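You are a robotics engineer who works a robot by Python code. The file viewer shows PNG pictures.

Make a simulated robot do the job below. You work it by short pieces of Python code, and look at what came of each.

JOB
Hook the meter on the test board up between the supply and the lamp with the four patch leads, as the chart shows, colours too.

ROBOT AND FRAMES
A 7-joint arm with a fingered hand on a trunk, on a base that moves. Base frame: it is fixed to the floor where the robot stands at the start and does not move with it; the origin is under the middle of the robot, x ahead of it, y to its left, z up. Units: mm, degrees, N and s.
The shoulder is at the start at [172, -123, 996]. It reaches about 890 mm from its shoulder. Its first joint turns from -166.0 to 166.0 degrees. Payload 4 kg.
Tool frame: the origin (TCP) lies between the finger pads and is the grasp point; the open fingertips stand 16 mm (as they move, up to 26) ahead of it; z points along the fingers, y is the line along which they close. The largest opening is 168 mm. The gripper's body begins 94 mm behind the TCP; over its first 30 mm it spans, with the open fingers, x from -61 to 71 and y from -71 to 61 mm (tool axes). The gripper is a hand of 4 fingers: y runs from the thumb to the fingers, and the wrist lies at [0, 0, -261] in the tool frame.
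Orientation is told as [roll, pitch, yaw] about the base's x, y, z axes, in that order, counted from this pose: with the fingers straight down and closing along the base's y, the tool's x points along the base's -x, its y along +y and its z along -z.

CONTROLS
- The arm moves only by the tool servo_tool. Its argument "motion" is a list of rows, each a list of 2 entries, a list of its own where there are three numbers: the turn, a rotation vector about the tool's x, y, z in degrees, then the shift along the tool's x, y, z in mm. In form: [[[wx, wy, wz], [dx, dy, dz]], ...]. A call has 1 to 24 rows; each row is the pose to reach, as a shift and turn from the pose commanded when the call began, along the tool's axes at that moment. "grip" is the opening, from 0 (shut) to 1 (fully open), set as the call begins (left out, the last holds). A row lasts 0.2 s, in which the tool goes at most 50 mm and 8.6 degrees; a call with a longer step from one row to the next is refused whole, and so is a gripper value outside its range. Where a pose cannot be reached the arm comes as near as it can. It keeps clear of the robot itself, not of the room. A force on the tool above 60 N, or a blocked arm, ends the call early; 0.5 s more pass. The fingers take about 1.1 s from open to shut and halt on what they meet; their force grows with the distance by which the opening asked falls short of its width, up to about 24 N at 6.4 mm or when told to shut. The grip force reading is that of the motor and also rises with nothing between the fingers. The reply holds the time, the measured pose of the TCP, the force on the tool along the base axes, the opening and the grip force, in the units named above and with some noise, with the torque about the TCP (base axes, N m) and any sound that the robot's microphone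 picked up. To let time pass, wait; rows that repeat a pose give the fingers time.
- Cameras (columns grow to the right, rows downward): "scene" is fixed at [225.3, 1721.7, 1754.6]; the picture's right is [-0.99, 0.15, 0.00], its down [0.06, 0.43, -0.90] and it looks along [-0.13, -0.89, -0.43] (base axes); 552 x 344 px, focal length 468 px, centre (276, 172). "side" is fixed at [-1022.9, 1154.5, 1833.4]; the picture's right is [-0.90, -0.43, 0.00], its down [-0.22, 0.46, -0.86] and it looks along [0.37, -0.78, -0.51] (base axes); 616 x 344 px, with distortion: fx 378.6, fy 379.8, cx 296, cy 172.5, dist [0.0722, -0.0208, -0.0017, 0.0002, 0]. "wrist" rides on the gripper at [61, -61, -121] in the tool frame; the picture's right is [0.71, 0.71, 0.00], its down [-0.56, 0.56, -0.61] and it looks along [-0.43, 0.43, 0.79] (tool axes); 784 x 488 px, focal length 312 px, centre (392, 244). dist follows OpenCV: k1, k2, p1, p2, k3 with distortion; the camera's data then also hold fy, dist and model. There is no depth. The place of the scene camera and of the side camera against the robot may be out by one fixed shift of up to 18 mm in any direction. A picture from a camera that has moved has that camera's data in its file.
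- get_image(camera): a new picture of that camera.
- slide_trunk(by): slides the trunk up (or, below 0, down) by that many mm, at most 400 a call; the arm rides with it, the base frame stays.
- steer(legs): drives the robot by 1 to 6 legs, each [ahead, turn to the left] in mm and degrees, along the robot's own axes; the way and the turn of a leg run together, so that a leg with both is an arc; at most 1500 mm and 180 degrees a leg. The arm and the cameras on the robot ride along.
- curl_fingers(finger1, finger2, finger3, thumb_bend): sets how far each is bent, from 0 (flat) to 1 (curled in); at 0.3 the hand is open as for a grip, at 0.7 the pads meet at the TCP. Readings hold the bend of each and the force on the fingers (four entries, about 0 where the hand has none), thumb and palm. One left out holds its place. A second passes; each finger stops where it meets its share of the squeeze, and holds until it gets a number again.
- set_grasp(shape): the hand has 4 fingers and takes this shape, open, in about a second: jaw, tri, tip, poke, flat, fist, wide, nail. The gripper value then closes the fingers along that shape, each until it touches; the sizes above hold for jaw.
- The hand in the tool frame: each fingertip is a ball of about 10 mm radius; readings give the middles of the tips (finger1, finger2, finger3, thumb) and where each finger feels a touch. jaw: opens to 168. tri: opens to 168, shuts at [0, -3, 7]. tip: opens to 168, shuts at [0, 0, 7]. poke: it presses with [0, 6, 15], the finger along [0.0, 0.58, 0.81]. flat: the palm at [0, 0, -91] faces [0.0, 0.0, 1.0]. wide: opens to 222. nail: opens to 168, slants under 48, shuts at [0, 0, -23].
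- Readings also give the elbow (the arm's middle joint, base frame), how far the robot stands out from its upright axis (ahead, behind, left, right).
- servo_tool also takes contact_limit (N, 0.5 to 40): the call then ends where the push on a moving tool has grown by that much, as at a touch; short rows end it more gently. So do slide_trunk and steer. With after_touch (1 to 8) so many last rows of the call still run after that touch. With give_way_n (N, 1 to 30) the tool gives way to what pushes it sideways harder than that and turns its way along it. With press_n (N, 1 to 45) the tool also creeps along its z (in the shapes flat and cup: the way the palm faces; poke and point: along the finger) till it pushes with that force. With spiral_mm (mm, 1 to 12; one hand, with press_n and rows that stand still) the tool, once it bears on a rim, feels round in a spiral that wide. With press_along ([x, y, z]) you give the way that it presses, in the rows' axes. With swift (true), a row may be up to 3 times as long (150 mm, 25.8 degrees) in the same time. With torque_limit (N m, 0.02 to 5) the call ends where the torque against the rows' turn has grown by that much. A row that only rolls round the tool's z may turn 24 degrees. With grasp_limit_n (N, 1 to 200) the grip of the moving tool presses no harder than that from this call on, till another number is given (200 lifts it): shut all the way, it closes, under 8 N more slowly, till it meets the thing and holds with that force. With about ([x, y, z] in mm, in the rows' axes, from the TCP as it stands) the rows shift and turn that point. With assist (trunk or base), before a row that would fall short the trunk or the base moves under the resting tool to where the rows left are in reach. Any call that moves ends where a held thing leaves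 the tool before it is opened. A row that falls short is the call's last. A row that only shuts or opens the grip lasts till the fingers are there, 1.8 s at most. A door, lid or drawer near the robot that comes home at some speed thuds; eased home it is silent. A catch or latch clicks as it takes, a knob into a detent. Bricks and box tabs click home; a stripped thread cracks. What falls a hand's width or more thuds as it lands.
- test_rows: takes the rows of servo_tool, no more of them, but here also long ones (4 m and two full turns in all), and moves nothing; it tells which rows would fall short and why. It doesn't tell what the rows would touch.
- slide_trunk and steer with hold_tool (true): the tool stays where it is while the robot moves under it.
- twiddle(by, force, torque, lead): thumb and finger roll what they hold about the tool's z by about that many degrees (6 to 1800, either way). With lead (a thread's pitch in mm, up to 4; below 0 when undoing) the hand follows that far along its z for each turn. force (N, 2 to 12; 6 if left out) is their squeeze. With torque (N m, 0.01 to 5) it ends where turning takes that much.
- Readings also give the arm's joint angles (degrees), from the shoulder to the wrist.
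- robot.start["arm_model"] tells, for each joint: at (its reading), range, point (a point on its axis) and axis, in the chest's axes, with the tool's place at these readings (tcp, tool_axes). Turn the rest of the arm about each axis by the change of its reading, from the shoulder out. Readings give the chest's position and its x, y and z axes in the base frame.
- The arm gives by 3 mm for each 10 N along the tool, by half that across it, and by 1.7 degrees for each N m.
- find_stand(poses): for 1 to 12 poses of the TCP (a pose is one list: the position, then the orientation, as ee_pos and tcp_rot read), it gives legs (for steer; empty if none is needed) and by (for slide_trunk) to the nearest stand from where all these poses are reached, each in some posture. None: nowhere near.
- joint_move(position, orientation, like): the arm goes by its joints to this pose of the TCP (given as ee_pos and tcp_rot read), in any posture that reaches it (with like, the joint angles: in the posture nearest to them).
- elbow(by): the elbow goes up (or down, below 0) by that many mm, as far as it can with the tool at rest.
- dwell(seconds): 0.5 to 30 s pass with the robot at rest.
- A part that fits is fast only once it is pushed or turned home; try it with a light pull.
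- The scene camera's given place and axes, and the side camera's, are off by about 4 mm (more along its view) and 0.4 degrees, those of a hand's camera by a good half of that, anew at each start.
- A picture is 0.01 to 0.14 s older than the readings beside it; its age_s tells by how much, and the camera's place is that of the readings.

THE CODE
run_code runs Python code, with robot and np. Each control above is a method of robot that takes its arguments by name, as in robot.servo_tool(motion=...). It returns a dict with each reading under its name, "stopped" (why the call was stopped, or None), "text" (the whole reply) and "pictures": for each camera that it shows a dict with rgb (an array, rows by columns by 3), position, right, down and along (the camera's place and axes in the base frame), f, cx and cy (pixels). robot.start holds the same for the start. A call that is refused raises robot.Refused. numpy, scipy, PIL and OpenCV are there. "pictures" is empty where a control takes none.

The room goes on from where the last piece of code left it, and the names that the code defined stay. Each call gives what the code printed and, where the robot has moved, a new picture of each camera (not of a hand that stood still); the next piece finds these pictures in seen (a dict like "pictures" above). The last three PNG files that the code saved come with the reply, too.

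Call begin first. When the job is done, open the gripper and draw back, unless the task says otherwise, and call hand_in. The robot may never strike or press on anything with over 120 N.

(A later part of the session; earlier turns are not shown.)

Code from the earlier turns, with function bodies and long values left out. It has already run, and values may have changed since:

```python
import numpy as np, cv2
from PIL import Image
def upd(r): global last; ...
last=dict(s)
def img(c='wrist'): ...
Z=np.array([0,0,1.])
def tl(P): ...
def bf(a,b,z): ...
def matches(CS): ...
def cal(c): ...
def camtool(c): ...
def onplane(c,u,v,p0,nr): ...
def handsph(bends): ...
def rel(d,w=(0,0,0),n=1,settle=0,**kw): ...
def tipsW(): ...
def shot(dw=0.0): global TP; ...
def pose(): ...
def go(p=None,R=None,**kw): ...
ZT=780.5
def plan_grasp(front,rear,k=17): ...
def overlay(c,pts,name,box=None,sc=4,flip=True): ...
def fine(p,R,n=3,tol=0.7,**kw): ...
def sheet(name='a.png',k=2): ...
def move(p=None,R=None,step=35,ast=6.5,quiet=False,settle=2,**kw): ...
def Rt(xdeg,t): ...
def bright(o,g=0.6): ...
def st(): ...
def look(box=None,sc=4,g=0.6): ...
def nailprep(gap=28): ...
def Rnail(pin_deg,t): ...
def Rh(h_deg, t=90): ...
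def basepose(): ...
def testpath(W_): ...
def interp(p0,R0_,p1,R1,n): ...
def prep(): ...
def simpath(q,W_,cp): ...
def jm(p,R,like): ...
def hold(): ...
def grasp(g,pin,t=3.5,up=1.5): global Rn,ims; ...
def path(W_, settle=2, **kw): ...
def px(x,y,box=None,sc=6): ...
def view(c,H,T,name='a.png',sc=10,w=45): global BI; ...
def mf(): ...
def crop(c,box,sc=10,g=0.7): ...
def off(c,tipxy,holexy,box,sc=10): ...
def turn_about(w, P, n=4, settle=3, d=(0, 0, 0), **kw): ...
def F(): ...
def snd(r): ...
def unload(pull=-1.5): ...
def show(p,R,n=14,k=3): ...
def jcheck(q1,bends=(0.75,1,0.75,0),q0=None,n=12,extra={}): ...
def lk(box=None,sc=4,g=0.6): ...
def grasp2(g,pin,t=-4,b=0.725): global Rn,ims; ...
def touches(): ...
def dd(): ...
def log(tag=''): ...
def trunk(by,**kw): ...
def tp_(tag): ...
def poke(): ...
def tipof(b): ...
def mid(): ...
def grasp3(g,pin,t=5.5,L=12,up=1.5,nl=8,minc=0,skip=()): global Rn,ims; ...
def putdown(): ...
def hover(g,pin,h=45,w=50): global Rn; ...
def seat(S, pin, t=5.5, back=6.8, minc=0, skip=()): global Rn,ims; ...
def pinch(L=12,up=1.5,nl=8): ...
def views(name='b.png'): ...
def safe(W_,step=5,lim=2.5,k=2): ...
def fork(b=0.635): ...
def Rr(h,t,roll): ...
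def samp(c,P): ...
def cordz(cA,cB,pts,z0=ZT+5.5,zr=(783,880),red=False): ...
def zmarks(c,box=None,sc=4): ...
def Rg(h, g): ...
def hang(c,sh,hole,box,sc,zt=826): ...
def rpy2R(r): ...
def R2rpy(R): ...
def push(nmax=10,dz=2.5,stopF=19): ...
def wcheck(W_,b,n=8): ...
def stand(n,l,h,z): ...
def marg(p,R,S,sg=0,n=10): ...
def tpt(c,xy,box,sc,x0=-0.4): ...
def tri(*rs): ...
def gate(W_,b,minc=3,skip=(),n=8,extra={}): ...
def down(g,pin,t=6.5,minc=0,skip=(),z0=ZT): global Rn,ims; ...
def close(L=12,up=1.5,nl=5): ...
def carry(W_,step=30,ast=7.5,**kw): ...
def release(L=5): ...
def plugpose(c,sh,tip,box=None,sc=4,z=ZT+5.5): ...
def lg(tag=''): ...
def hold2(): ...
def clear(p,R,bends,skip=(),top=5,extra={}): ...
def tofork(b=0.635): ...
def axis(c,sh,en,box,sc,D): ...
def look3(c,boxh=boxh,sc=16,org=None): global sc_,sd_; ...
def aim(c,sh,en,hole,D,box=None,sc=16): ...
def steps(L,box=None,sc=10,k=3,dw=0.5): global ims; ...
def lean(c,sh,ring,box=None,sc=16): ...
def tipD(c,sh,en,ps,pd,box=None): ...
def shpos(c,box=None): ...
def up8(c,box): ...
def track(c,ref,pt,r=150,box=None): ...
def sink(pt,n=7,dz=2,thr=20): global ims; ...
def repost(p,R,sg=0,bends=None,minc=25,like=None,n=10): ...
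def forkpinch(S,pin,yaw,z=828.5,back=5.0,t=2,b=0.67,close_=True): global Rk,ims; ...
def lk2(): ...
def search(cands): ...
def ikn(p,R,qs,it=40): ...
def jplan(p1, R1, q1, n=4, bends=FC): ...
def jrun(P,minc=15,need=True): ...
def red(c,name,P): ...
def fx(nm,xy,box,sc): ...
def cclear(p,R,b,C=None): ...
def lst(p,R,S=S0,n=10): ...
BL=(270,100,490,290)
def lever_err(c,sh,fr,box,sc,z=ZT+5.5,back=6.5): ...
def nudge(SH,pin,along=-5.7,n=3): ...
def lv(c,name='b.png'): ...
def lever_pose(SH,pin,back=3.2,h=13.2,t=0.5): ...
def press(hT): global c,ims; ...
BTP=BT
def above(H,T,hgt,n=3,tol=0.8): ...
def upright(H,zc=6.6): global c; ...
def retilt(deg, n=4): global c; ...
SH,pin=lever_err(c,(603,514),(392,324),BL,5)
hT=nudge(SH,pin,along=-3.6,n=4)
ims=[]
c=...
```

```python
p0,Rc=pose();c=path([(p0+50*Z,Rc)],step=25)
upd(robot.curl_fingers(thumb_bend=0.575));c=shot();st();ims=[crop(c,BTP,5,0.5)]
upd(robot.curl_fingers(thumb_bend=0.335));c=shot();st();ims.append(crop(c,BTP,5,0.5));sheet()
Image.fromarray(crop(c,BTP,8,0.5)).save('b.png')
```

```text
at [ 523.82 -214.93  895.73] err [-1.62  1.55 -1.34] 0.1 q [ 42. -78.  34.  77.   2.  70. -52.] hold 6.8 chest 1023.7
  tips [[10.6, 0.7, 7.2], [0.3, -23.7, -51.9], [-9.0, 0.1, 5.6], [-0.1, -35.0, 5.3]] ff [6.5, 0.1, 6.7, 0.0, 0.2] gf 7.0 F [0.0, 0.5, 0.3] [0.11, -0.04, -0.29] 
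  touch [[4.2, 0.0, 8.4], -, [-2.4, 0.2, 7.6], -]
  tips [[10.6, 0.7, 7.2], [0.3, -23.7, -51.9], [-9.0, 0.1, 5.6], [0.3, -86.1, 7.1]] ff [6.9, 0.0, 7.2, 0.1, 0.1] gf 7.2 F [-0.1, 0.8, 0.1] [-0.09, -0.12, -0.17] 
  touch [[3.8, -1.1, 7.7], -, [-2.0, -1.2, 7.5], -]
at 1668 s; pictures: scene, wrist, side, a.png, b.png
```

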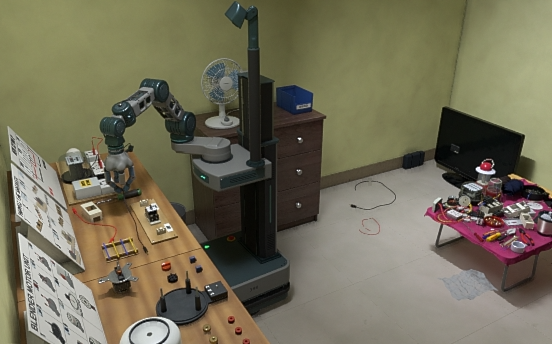

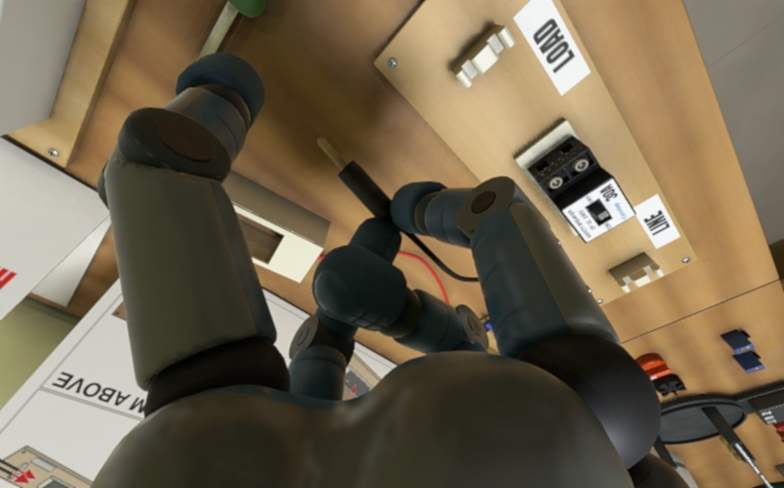

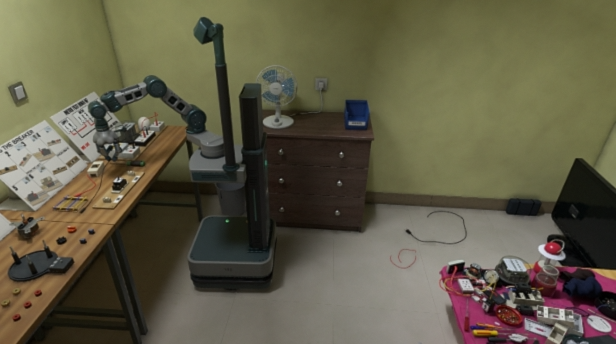

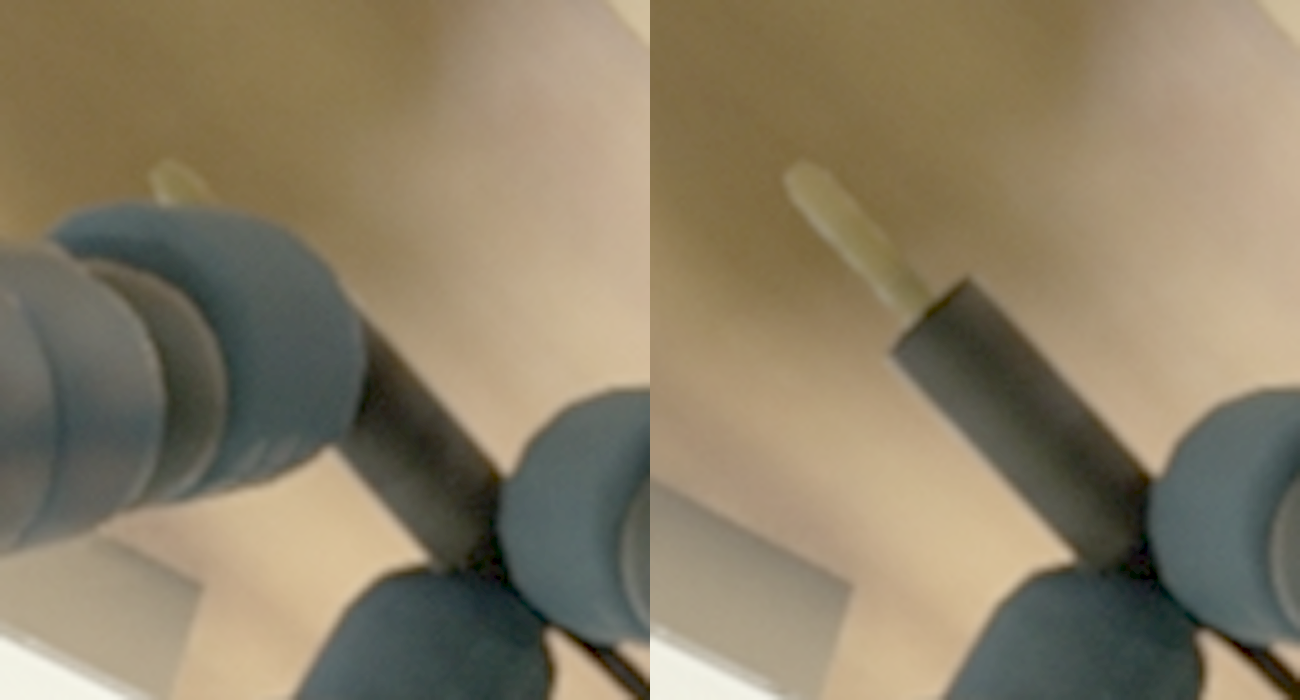

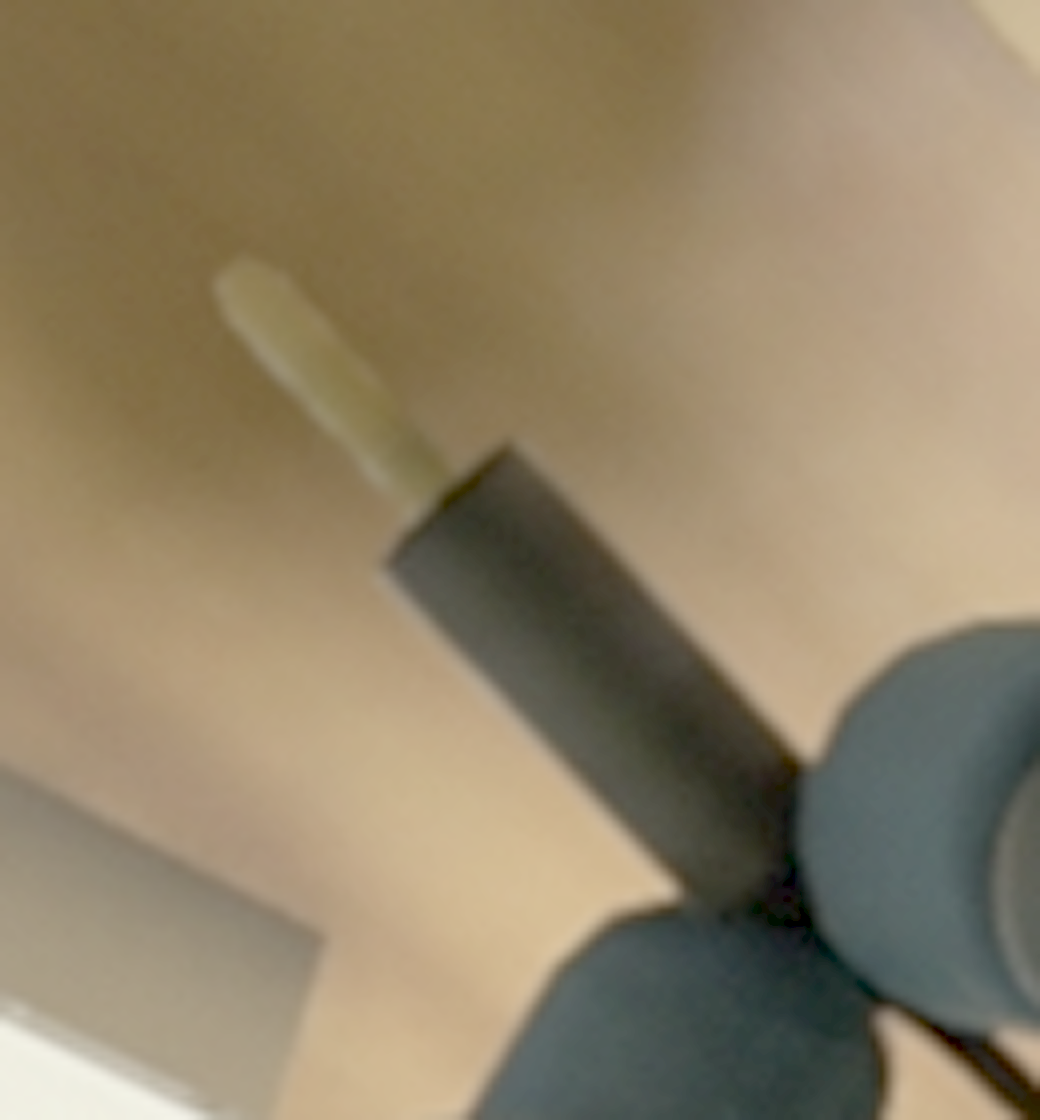

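```python
T=tpt(c,(238,268),BTP,8,0.5);print(T,np.degrees(np.arctan2(T[2]-7.5,-T[1])),np.linalg.norm(T-[0,0,7.5]))
HB=((10,6),1.0,(10,6),(86,7.5))
W=[(bf(524,-200,1000),Rnail(88,-5)),(bf(524,-190,1100),Rnail(75,-20)),(bf(520,-200,1190),Rnail(55,-35)),(bf(470,-400,1200),Rnail(35,-45)),(bf(440,-600,1195),Rnail(20,-50))]
print(testpath(W)[:400]);print(last['chest position'])
```

```text
[  0.5  -52.05  24.05] 17.63703144289959 54.61872736772349
would fall short: row 5 (row 5: joint 4, 5 at its end (1 is at the shoulder); short by 90.0 mm and 7.0 degrees; another posture of the arm reaches the last pose; with assist the robot looks for a place from which the rows are in reach)
[122.4, -376.7, 1023.8]
at 1668 s; pictures: scene, wrist, side
```

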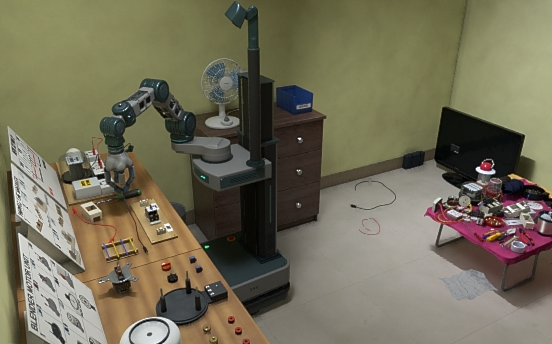

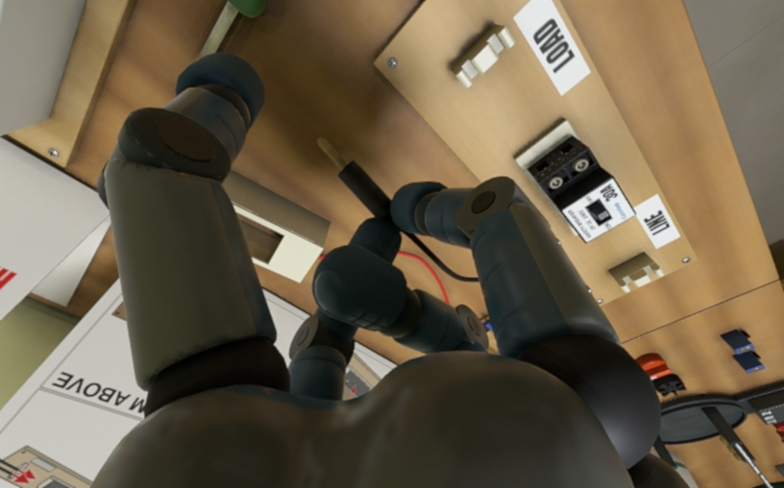

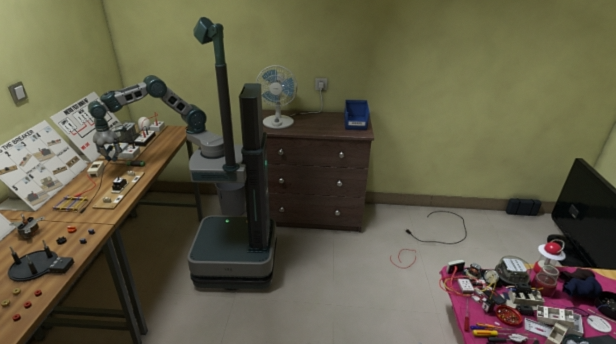

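```python
def views2(name='b.png'):
    s=img('scene')['rgb'];d_=img('side')['rgb']
    A=cv2.resize(np.ascontiguousarray(s[90:270,40:200]),None,fx=5,fy=5,interpolation=cv2.INTER_CUBIC)
    B=cv2.resize(np.ascontiguousarray(d_[60:240,40:220]),None,fx=5,fy=5,interpolation=cv2.INTER_CUBIC)
    Image.fromarray(np.hstack([A,B])).save(name)
W=[(bf(524,-200,1000),Rnail(88,-10)),(bf(524,-200,1080),Rnail(85,-25))]
gate(W,HB)
for w in W:
    c=path([w],step=20);print(F(),touches())
    if hold()<3 or np.linalg.norm(F())>2:break
views2();Image.fromarray(crop(c,BTP,5,0.5)).save('a.png')
```

```text
(81.5, 'brk', 'f1tip') (166.7, 'brk', 'f1tip') every row is in reach
at [ 524.3  -201.27 1001.04] err [ 0.3  -1.27  1.04] 0.2 q [ 32. -58.  23.  73. -38.  76. -23.] hold 6.9 chest 1023.8
[-0.5  0.4  0. ] [[3.9, -1.0, 7.4], None, [-2.5, -0.8, 8.0], None]
at [ 525.21 -200.08 1073.1 ] err [ 1.21 -0.08 -6.9 ] 0.9 q [ 14. -20.  17.  70. -84.  66.   8.] hold 6.8 chest 1021.9
[-0.6 -0.1  0.4] [[3.8, -1.0, 7.7], None, [-3.0, -1.0, 7.6], None]
at 1673 s; pictures: scene, wrist, side, b.png, a.png
```

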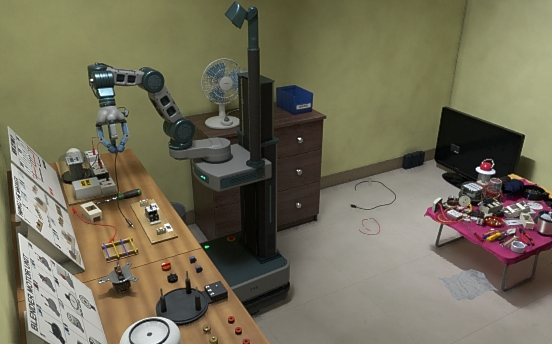

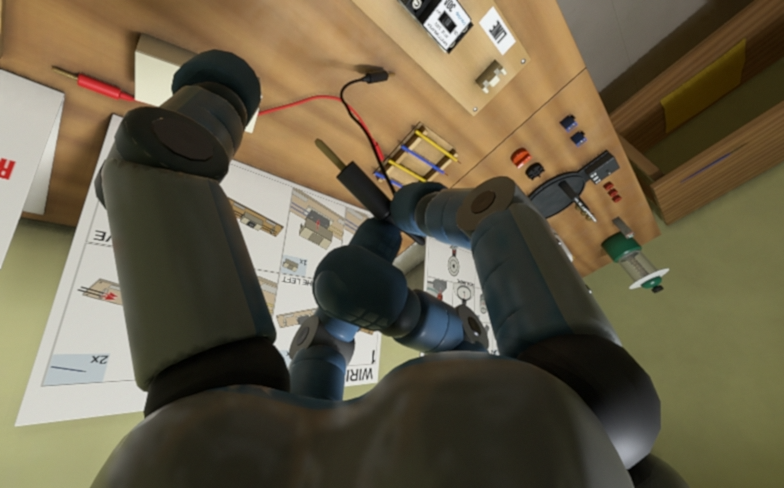

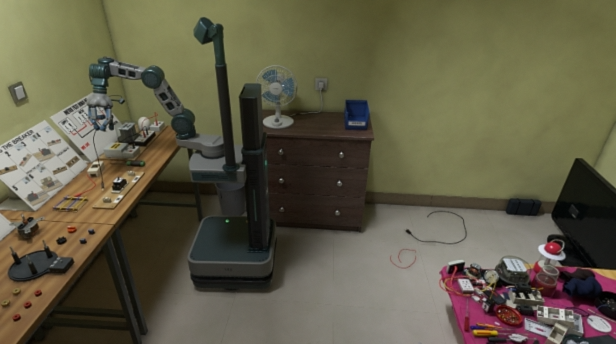

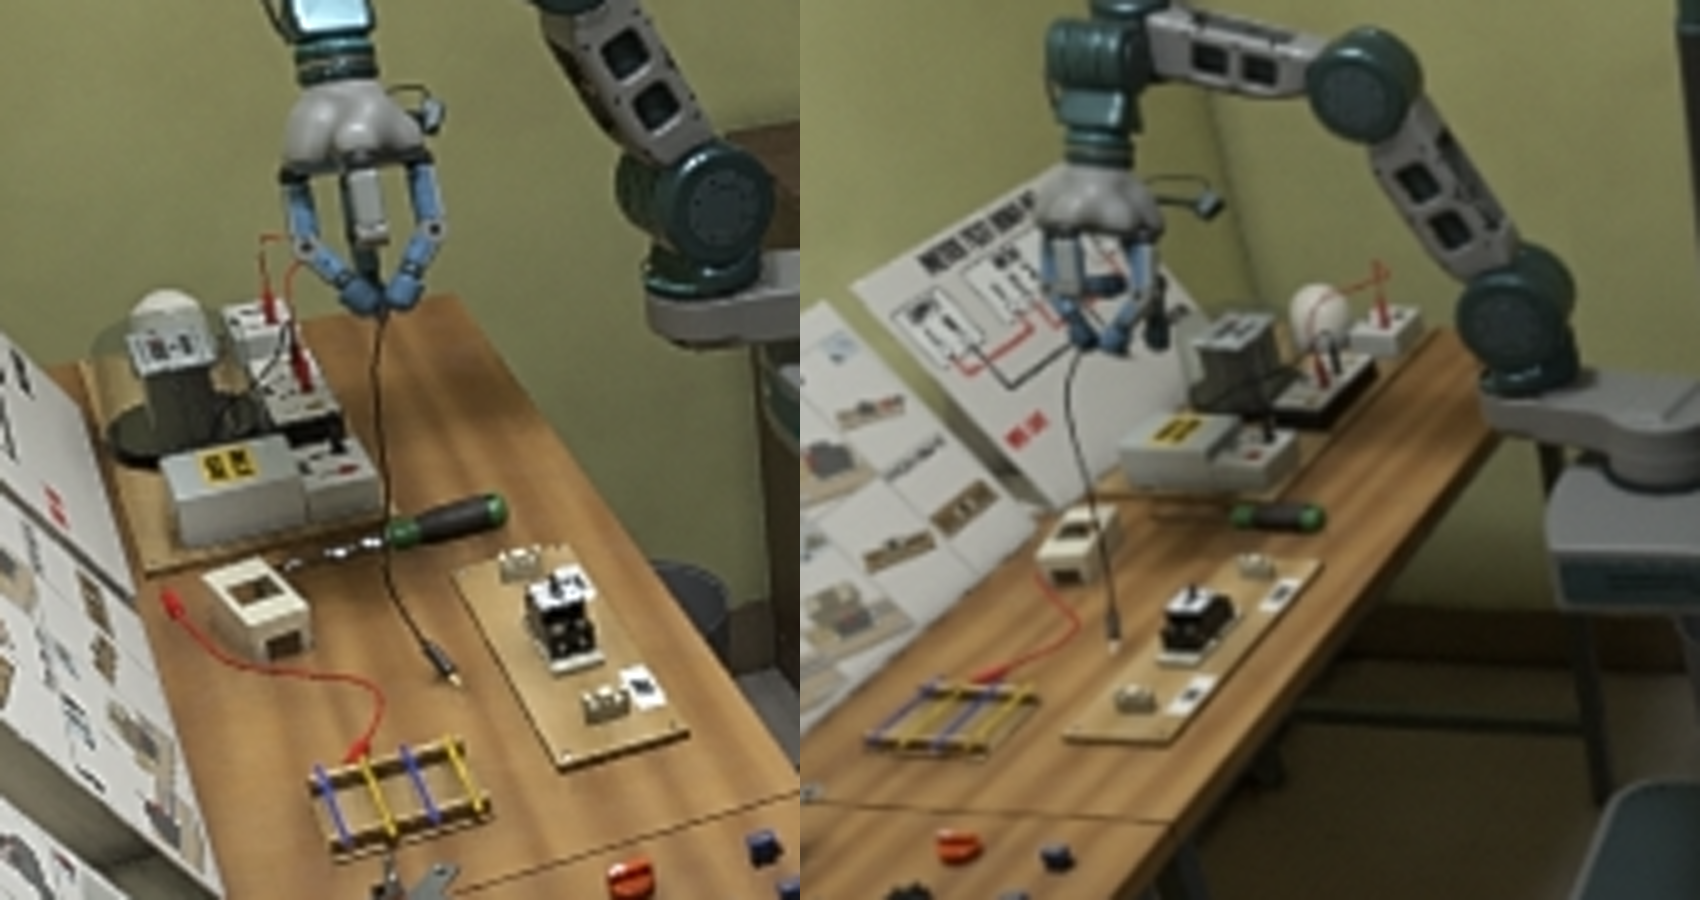

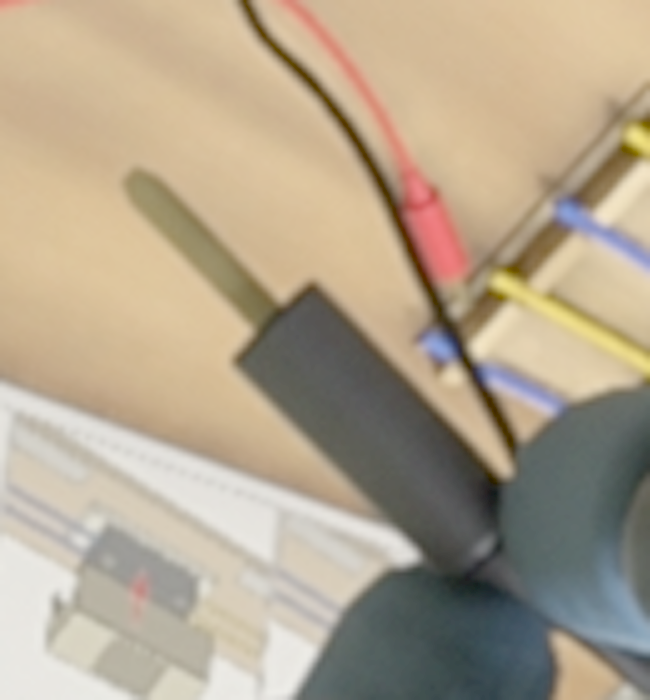

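```python
trunk(78);c=shot();print(tl(c['tp']),F(),hold(),last['joint angles'])
c1=[('a',[(bf(520,-220,1170),Rnail(60,-20)),(bf(480,-400,1180),Rnail(30,-20)),(bf(450,-600,1180),Rnail(15,-20))]),
    ('b',[(bf(520,-220,1170),Rnail(60,-10)),(bf(480,-400,1180),Rnail(30,-10)),(bf(450,-600,1180),Rnail(15,-10))]),
    ('c',[(bf(520,-220,1170),Rnail(45,-30)),(bf(490,-400,1180),Rnail(10,-30)),(bf(470,-600,1180),Rnail(0,-30))])]
ok=list(search(c1));views2()
```

```text
[ 526.1  -199.15 1149.88] [-0.7  0.7 -0.5] 6.8 [13.5, -18.7, 16.8, 69.5, -84.7, 66.3, 8.4]
a every row is in reach
b row 1, 2, 3 (row 1: joint 5 at its end (1 is at the shoulder); short by 26.0 mm and 24.0 deg
c every row is in reach
at 1678 s; pictures: scene, wrist, side, b.png
```

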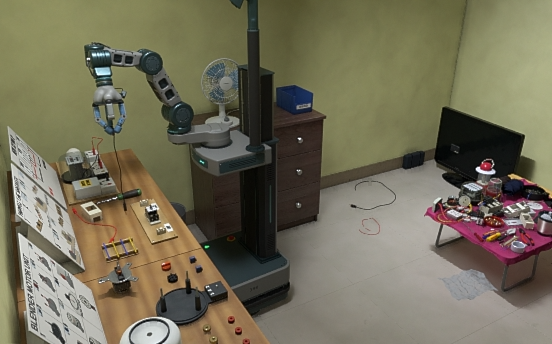

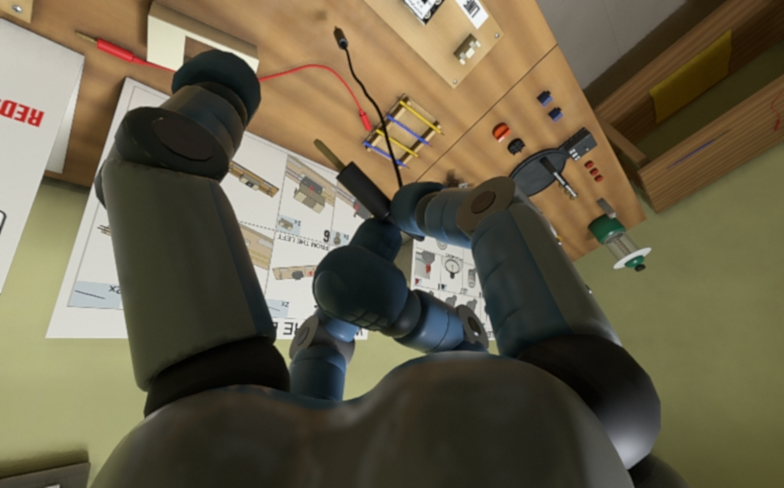

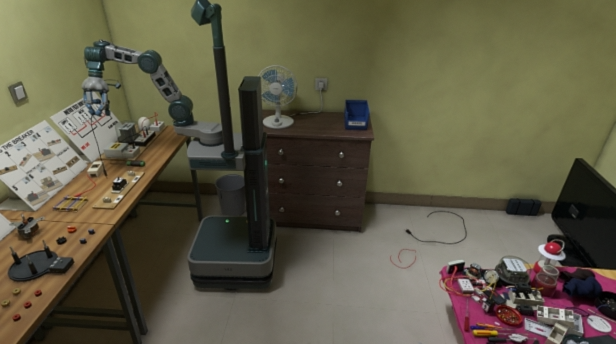

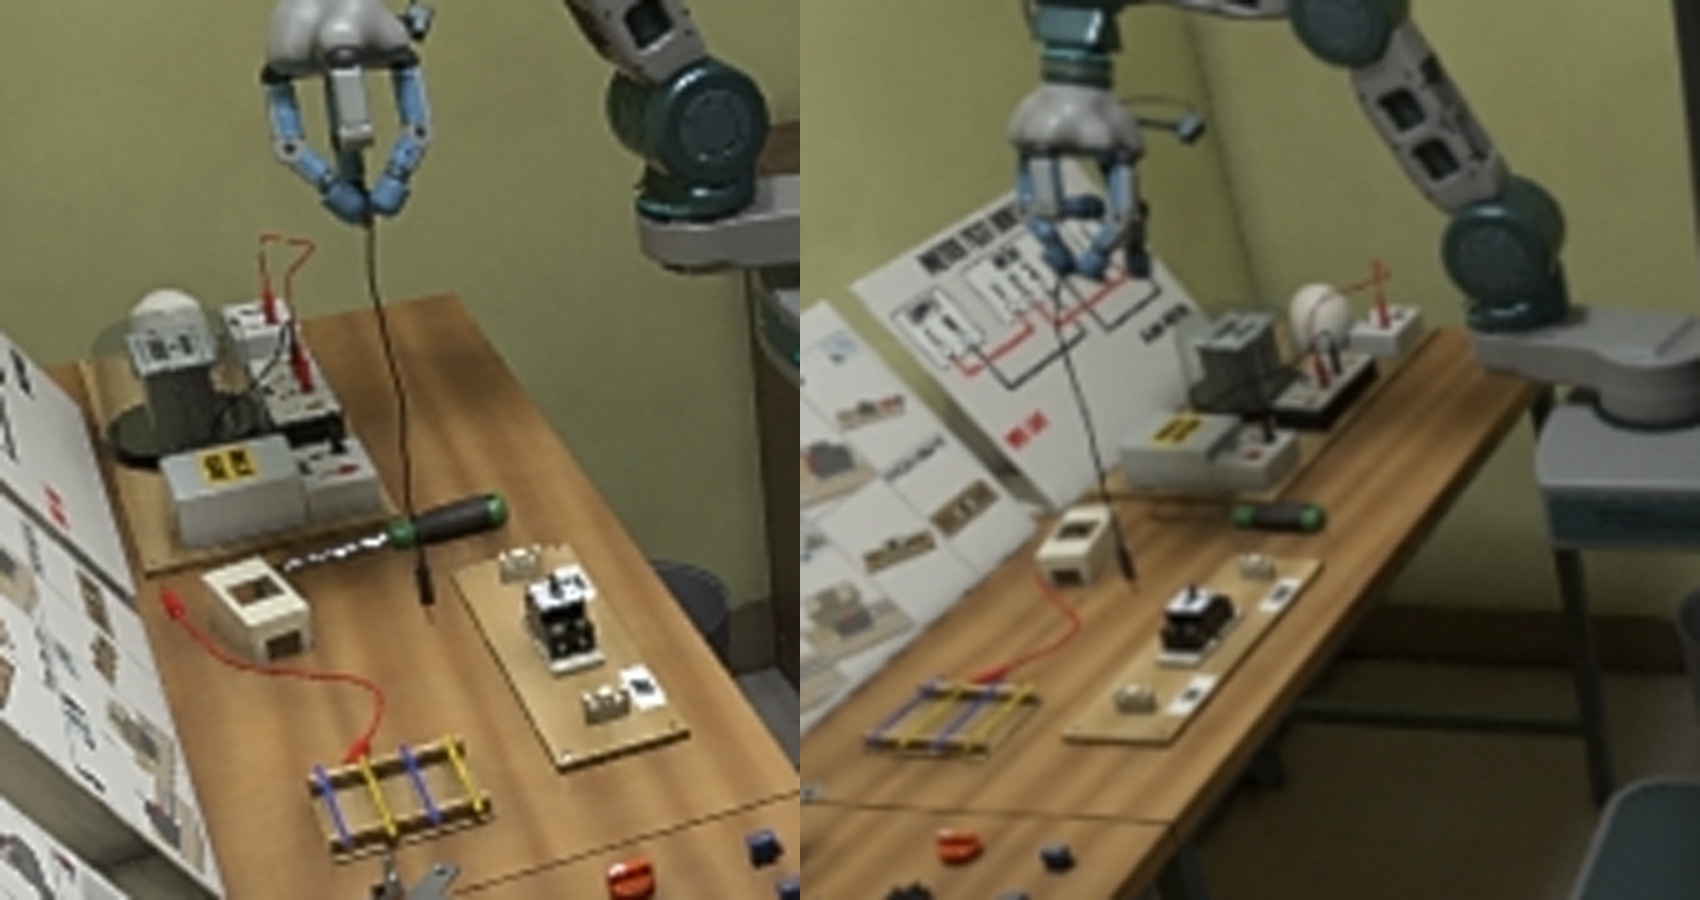

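```python
c1=[('a',[(bf(515,-220,1195),Rnail(60,-22)),(bf(445,-380,1200),Rnail(40,-20)),(bf(425,-560,1195),Rnail(35,-20))]),
    ('b',[(bf(515,-220,1190),Rnail(55,-22)),(bf(450,-380,1195),Rnail(30,-20)),(bf(430,-560,1190),Rnail(20,-20))])]
ok=list(search(c1));W=ok[0][1]
for w in W:
    c=path([w],step=18);print(F(),touches())
    if hold()<3 or np.linalg.norm(F())>2:break
views2();Image.fromarray(crop(c,BTP,5,0.5)).save('a.png')
```

```text
a row 3 (row 3: joint 5 at its end (1 is at the shoulder); short by 108.0 mm and 2.0 degrees; 
b every row is in reach
at [ 513.77 -220.6  1191.03] err [-1.23 -0.6   1.03] 0.5 q [ 12. -21.   0.  82. -63.  73.  21.] hold 6.9 chest 1099.7
[-0.2  0.3  0.2] [[3.9, -1.4, 8.0], None, [-2.3, -1.0, 8.7], None]
at [ 451.58 -379.12 1195.44] err [1.58 0.88 0.44] 0.4 q [ 29. -20. -19.  98. -65.  77.  29.] hold 6.8 chest 1099.7
[-0.1 -0.5 -0.3] [[4.0, -1.2, 8.1], None, [-1.3, -1.1, 8.3], None]
at [ 427.98 -560.38 1191.16] err [-2.02 -0.38  1.16] 0.4 q [ 66. -34.  -8.  89. -74.  74.  26.] hold 6.6 chest 1099.6
[-0.3 -0.5 -0.5] [[3.8, -1.1, 7.9], None, [-2.0, 0.1, 8.1], None]
at 1689 s; pictures: scene, wrist, side, b.png, a.png
```

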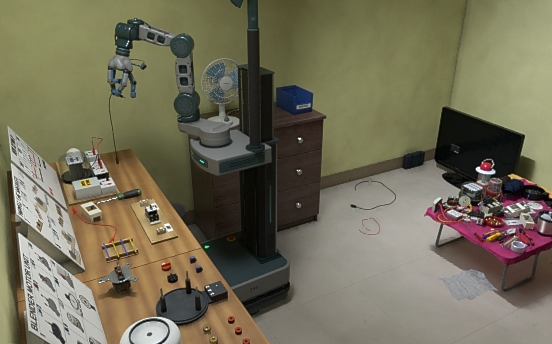

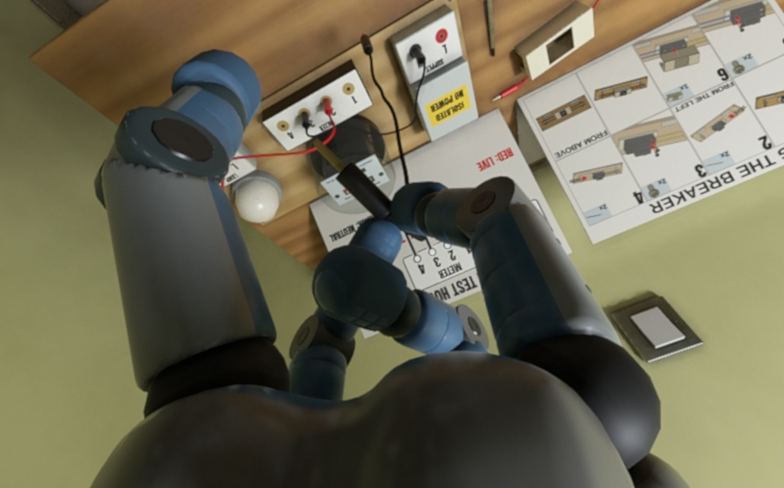

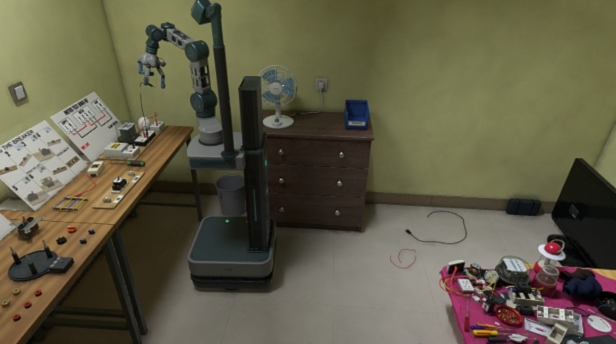

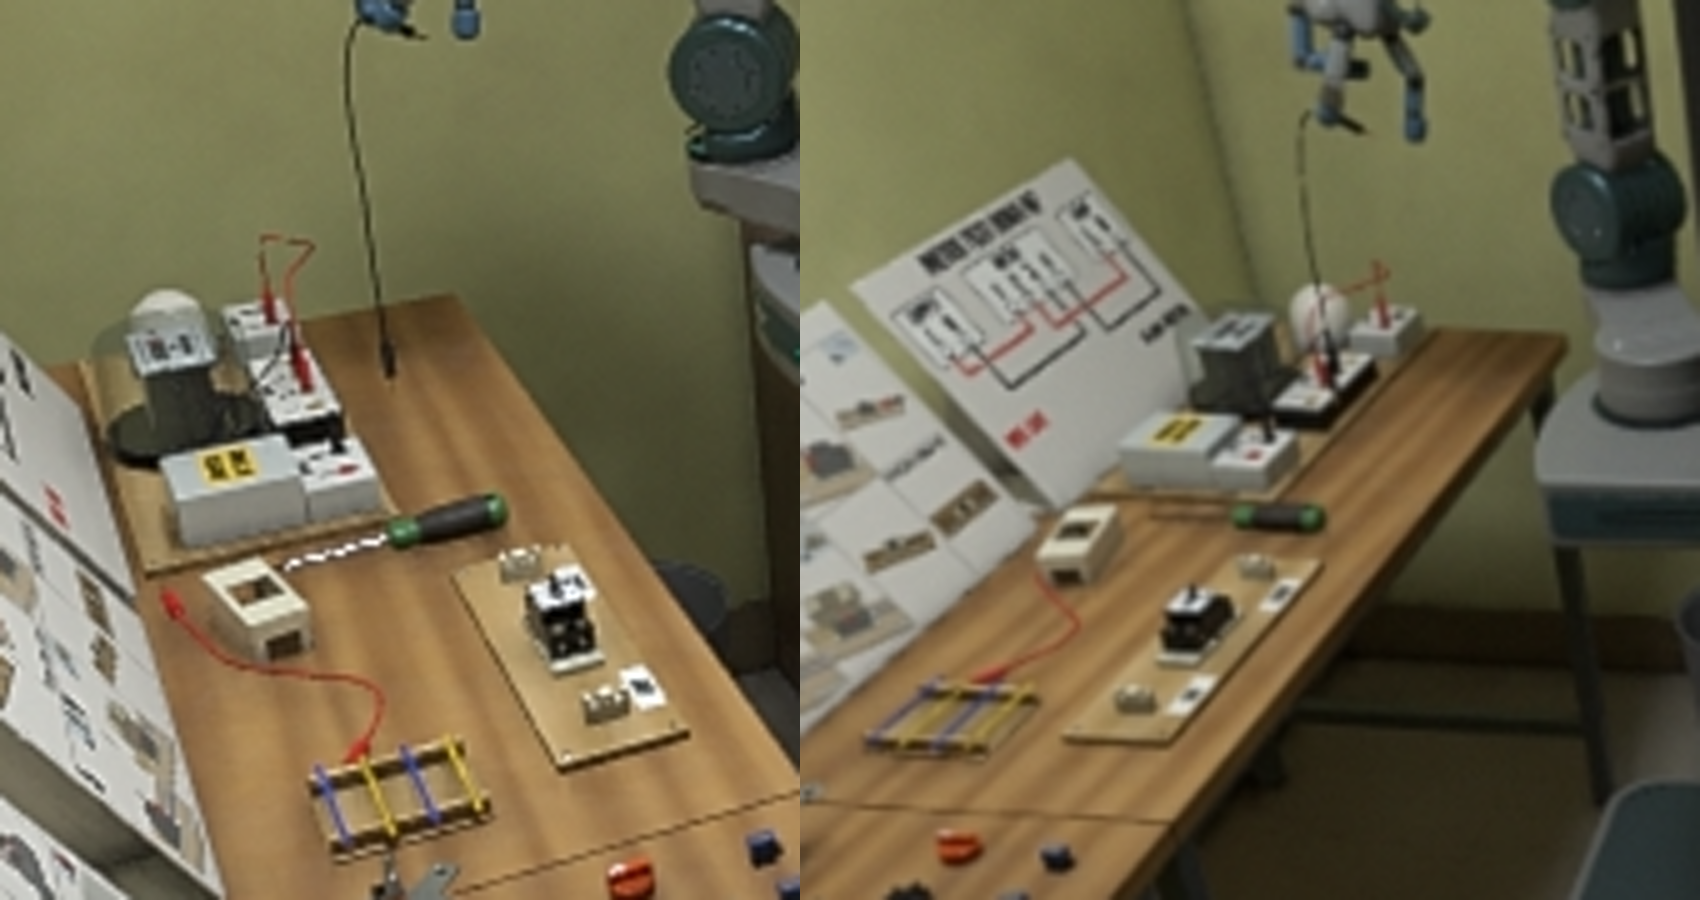

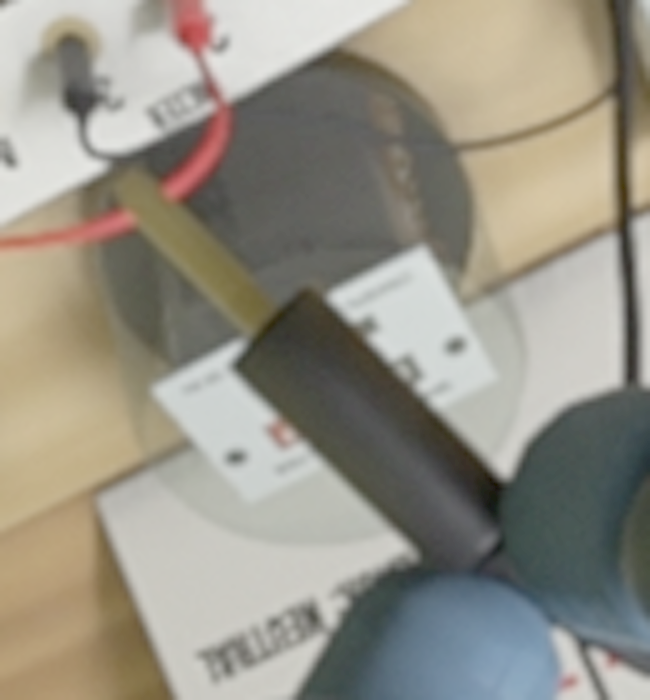

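```python
W=[(bf(410,-590,1120),Rnail(22,-20)),(bf(410,-690,1040),Rnail(25,-22)),(bf(430,-790,970),Rnail(25,-28)),(bf(470,-850,935),Rnail(22,-40))]
gate(W,HB)
for w in W:
    c=path([w],step=22,settle=1);print(F(),touches())
    if hold()<3 or np.linalg.norm(F())>2:break
views();Image.fromarray(crop(c,BTP,8,0.5)).save('a.png')
```

```text
(182.2, 'archR', 'f3tip') (116.0, 'archR', 'f3tip') (61.0, 'archR', 'f3tip') (38.5, 'archR', 'f1tip') every row is in reach
at [ 410.92 -589.57 1118.36] err [ 0.92  0.43 -1.64] 0.4 q [ 63. -24. -19. 116. -44.  66. -15.] hold 6.9 chest 1099.4
[-0.1 -0.5  0. ] [[4.1, -1.2, 8.0], None, [-2.4, -1.3, 8.0], None]
at [ 410.37 -692.92 1040.92] err [ 0.37 -2.92  0.92] 0.4 q [ 70. -18.  -3. 118. -36.  53. -43.] hold 6.9 chest 1099.4
[0.7 0.5 0. ] [[3.5, -0.9, 7.8], None, [-2.2, -0.6, 8.1], None]
at [ 431.45 -790.93  966.99] err [ 1.45 -0.93 -3.01] 0.4 q [ 74. -11.  22. 105. -40.  43. -55.] hold 6.7 chest 1099.4
[ 0.2 -0.4 -1.6] [[3.7, -1.5, 7.8], None, [-2.7, -1.3, 8.5], None]
at [ 467.27 -848.49  937.87] err [-2.73  1.51  2.87] 0.3 q [ 74.  -6.  40.  90. -51.  34. -52.] hold 6.8 chest 1099.4
[ 0.8 -0.1 -0.1] [[4.3, -1.0, 8.3], None, [-2.2, -0.8, 8.4], None]
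at 1698 s; pictures: scene, wrist, side, b.png, a.png
```

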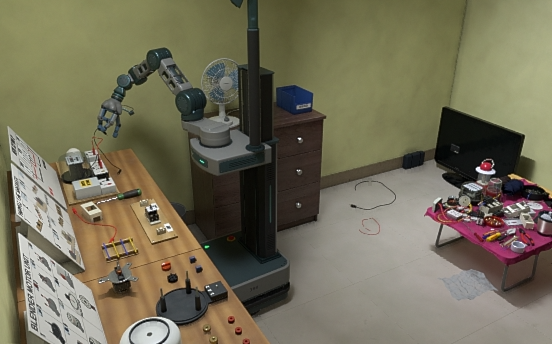

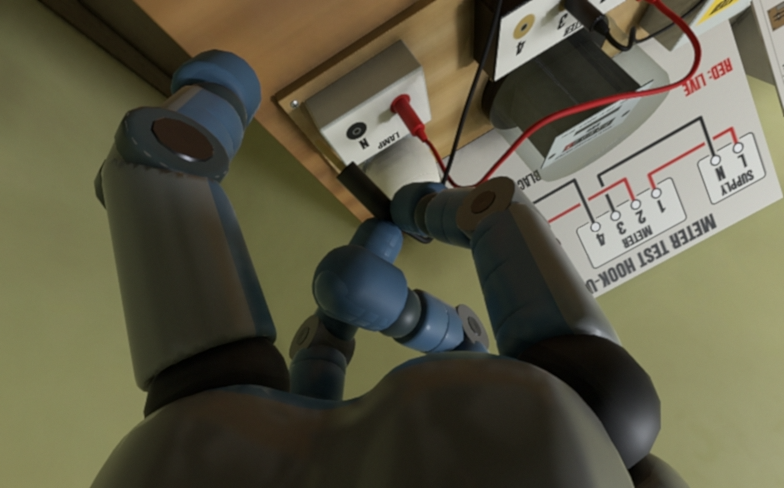

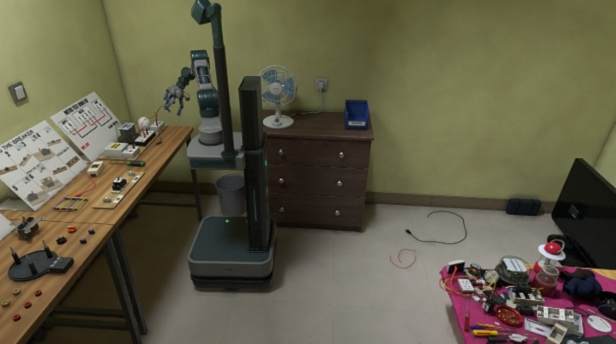

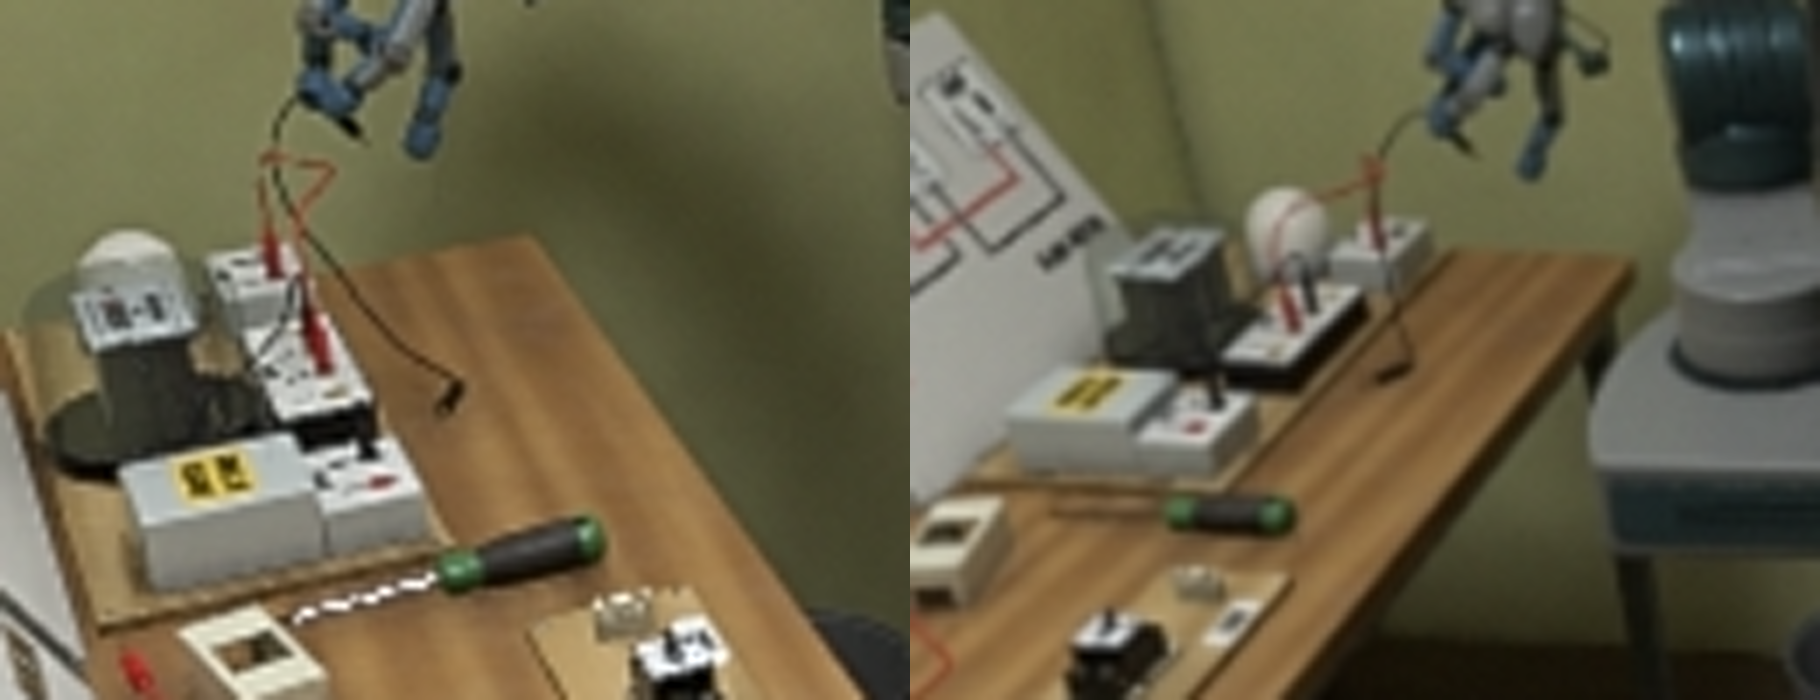

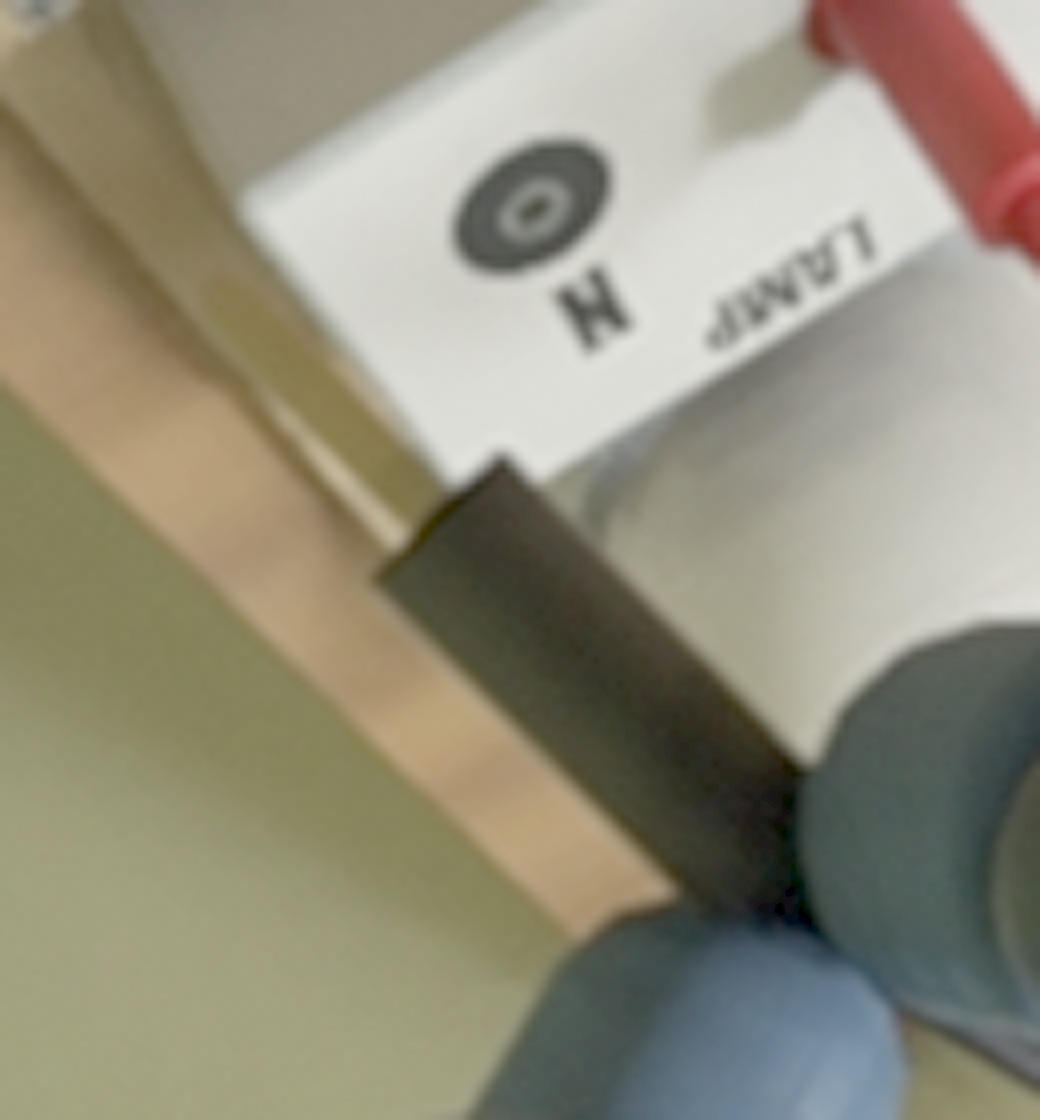

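```python
upd(robot.curl_fingers(thumb_bend=0.585));c=shot();st();ims=[crop(c,BTP,5,0.5)]
upd(robot.curl_fingers(thumb_bend=0.3));c=shot();st();ims.append(crop(c,BTP,5,0.5));sheet()
Image.fromarray(crop(c,BTP,8,0.5)).save('b.png')
```

```text
tips [[9.4, -0.7, 5.8], [0.3, -23.7, -51.9], [-9.0, 0.1, 5.6], [-0.1, -34.4, 6.6]] ff [6.6, 0.0, 6.7, 0.0, 0.5] gf 7.1 F [0.2, 0.0, -0.2] [0.07, -0.01, -0.1] 
  touch [[3.1, -0.2, 8.4], -, [-3.9, 0.7, 8.1], [0.1, -30.6, 15.2]]
  tips [[9.4, -0.7, 5.8], [0.3, -23.7, -51.9], [-9.0, 0.1, 5.6], [-0.2, -83.7, 7.6]] ff [6.7, 0.0, 6.7, 0.1, 0.1] gf 6.3 F [0.5, 0.3, -0.6] [-0.26, -0.03, 0.05] 
  touch [[2.9, -0.4, 7.8], -, [-2.9, -0.8, 8.4], -]
at 1701 s; pictures: scene, wrist, side, a.png, b.png
```

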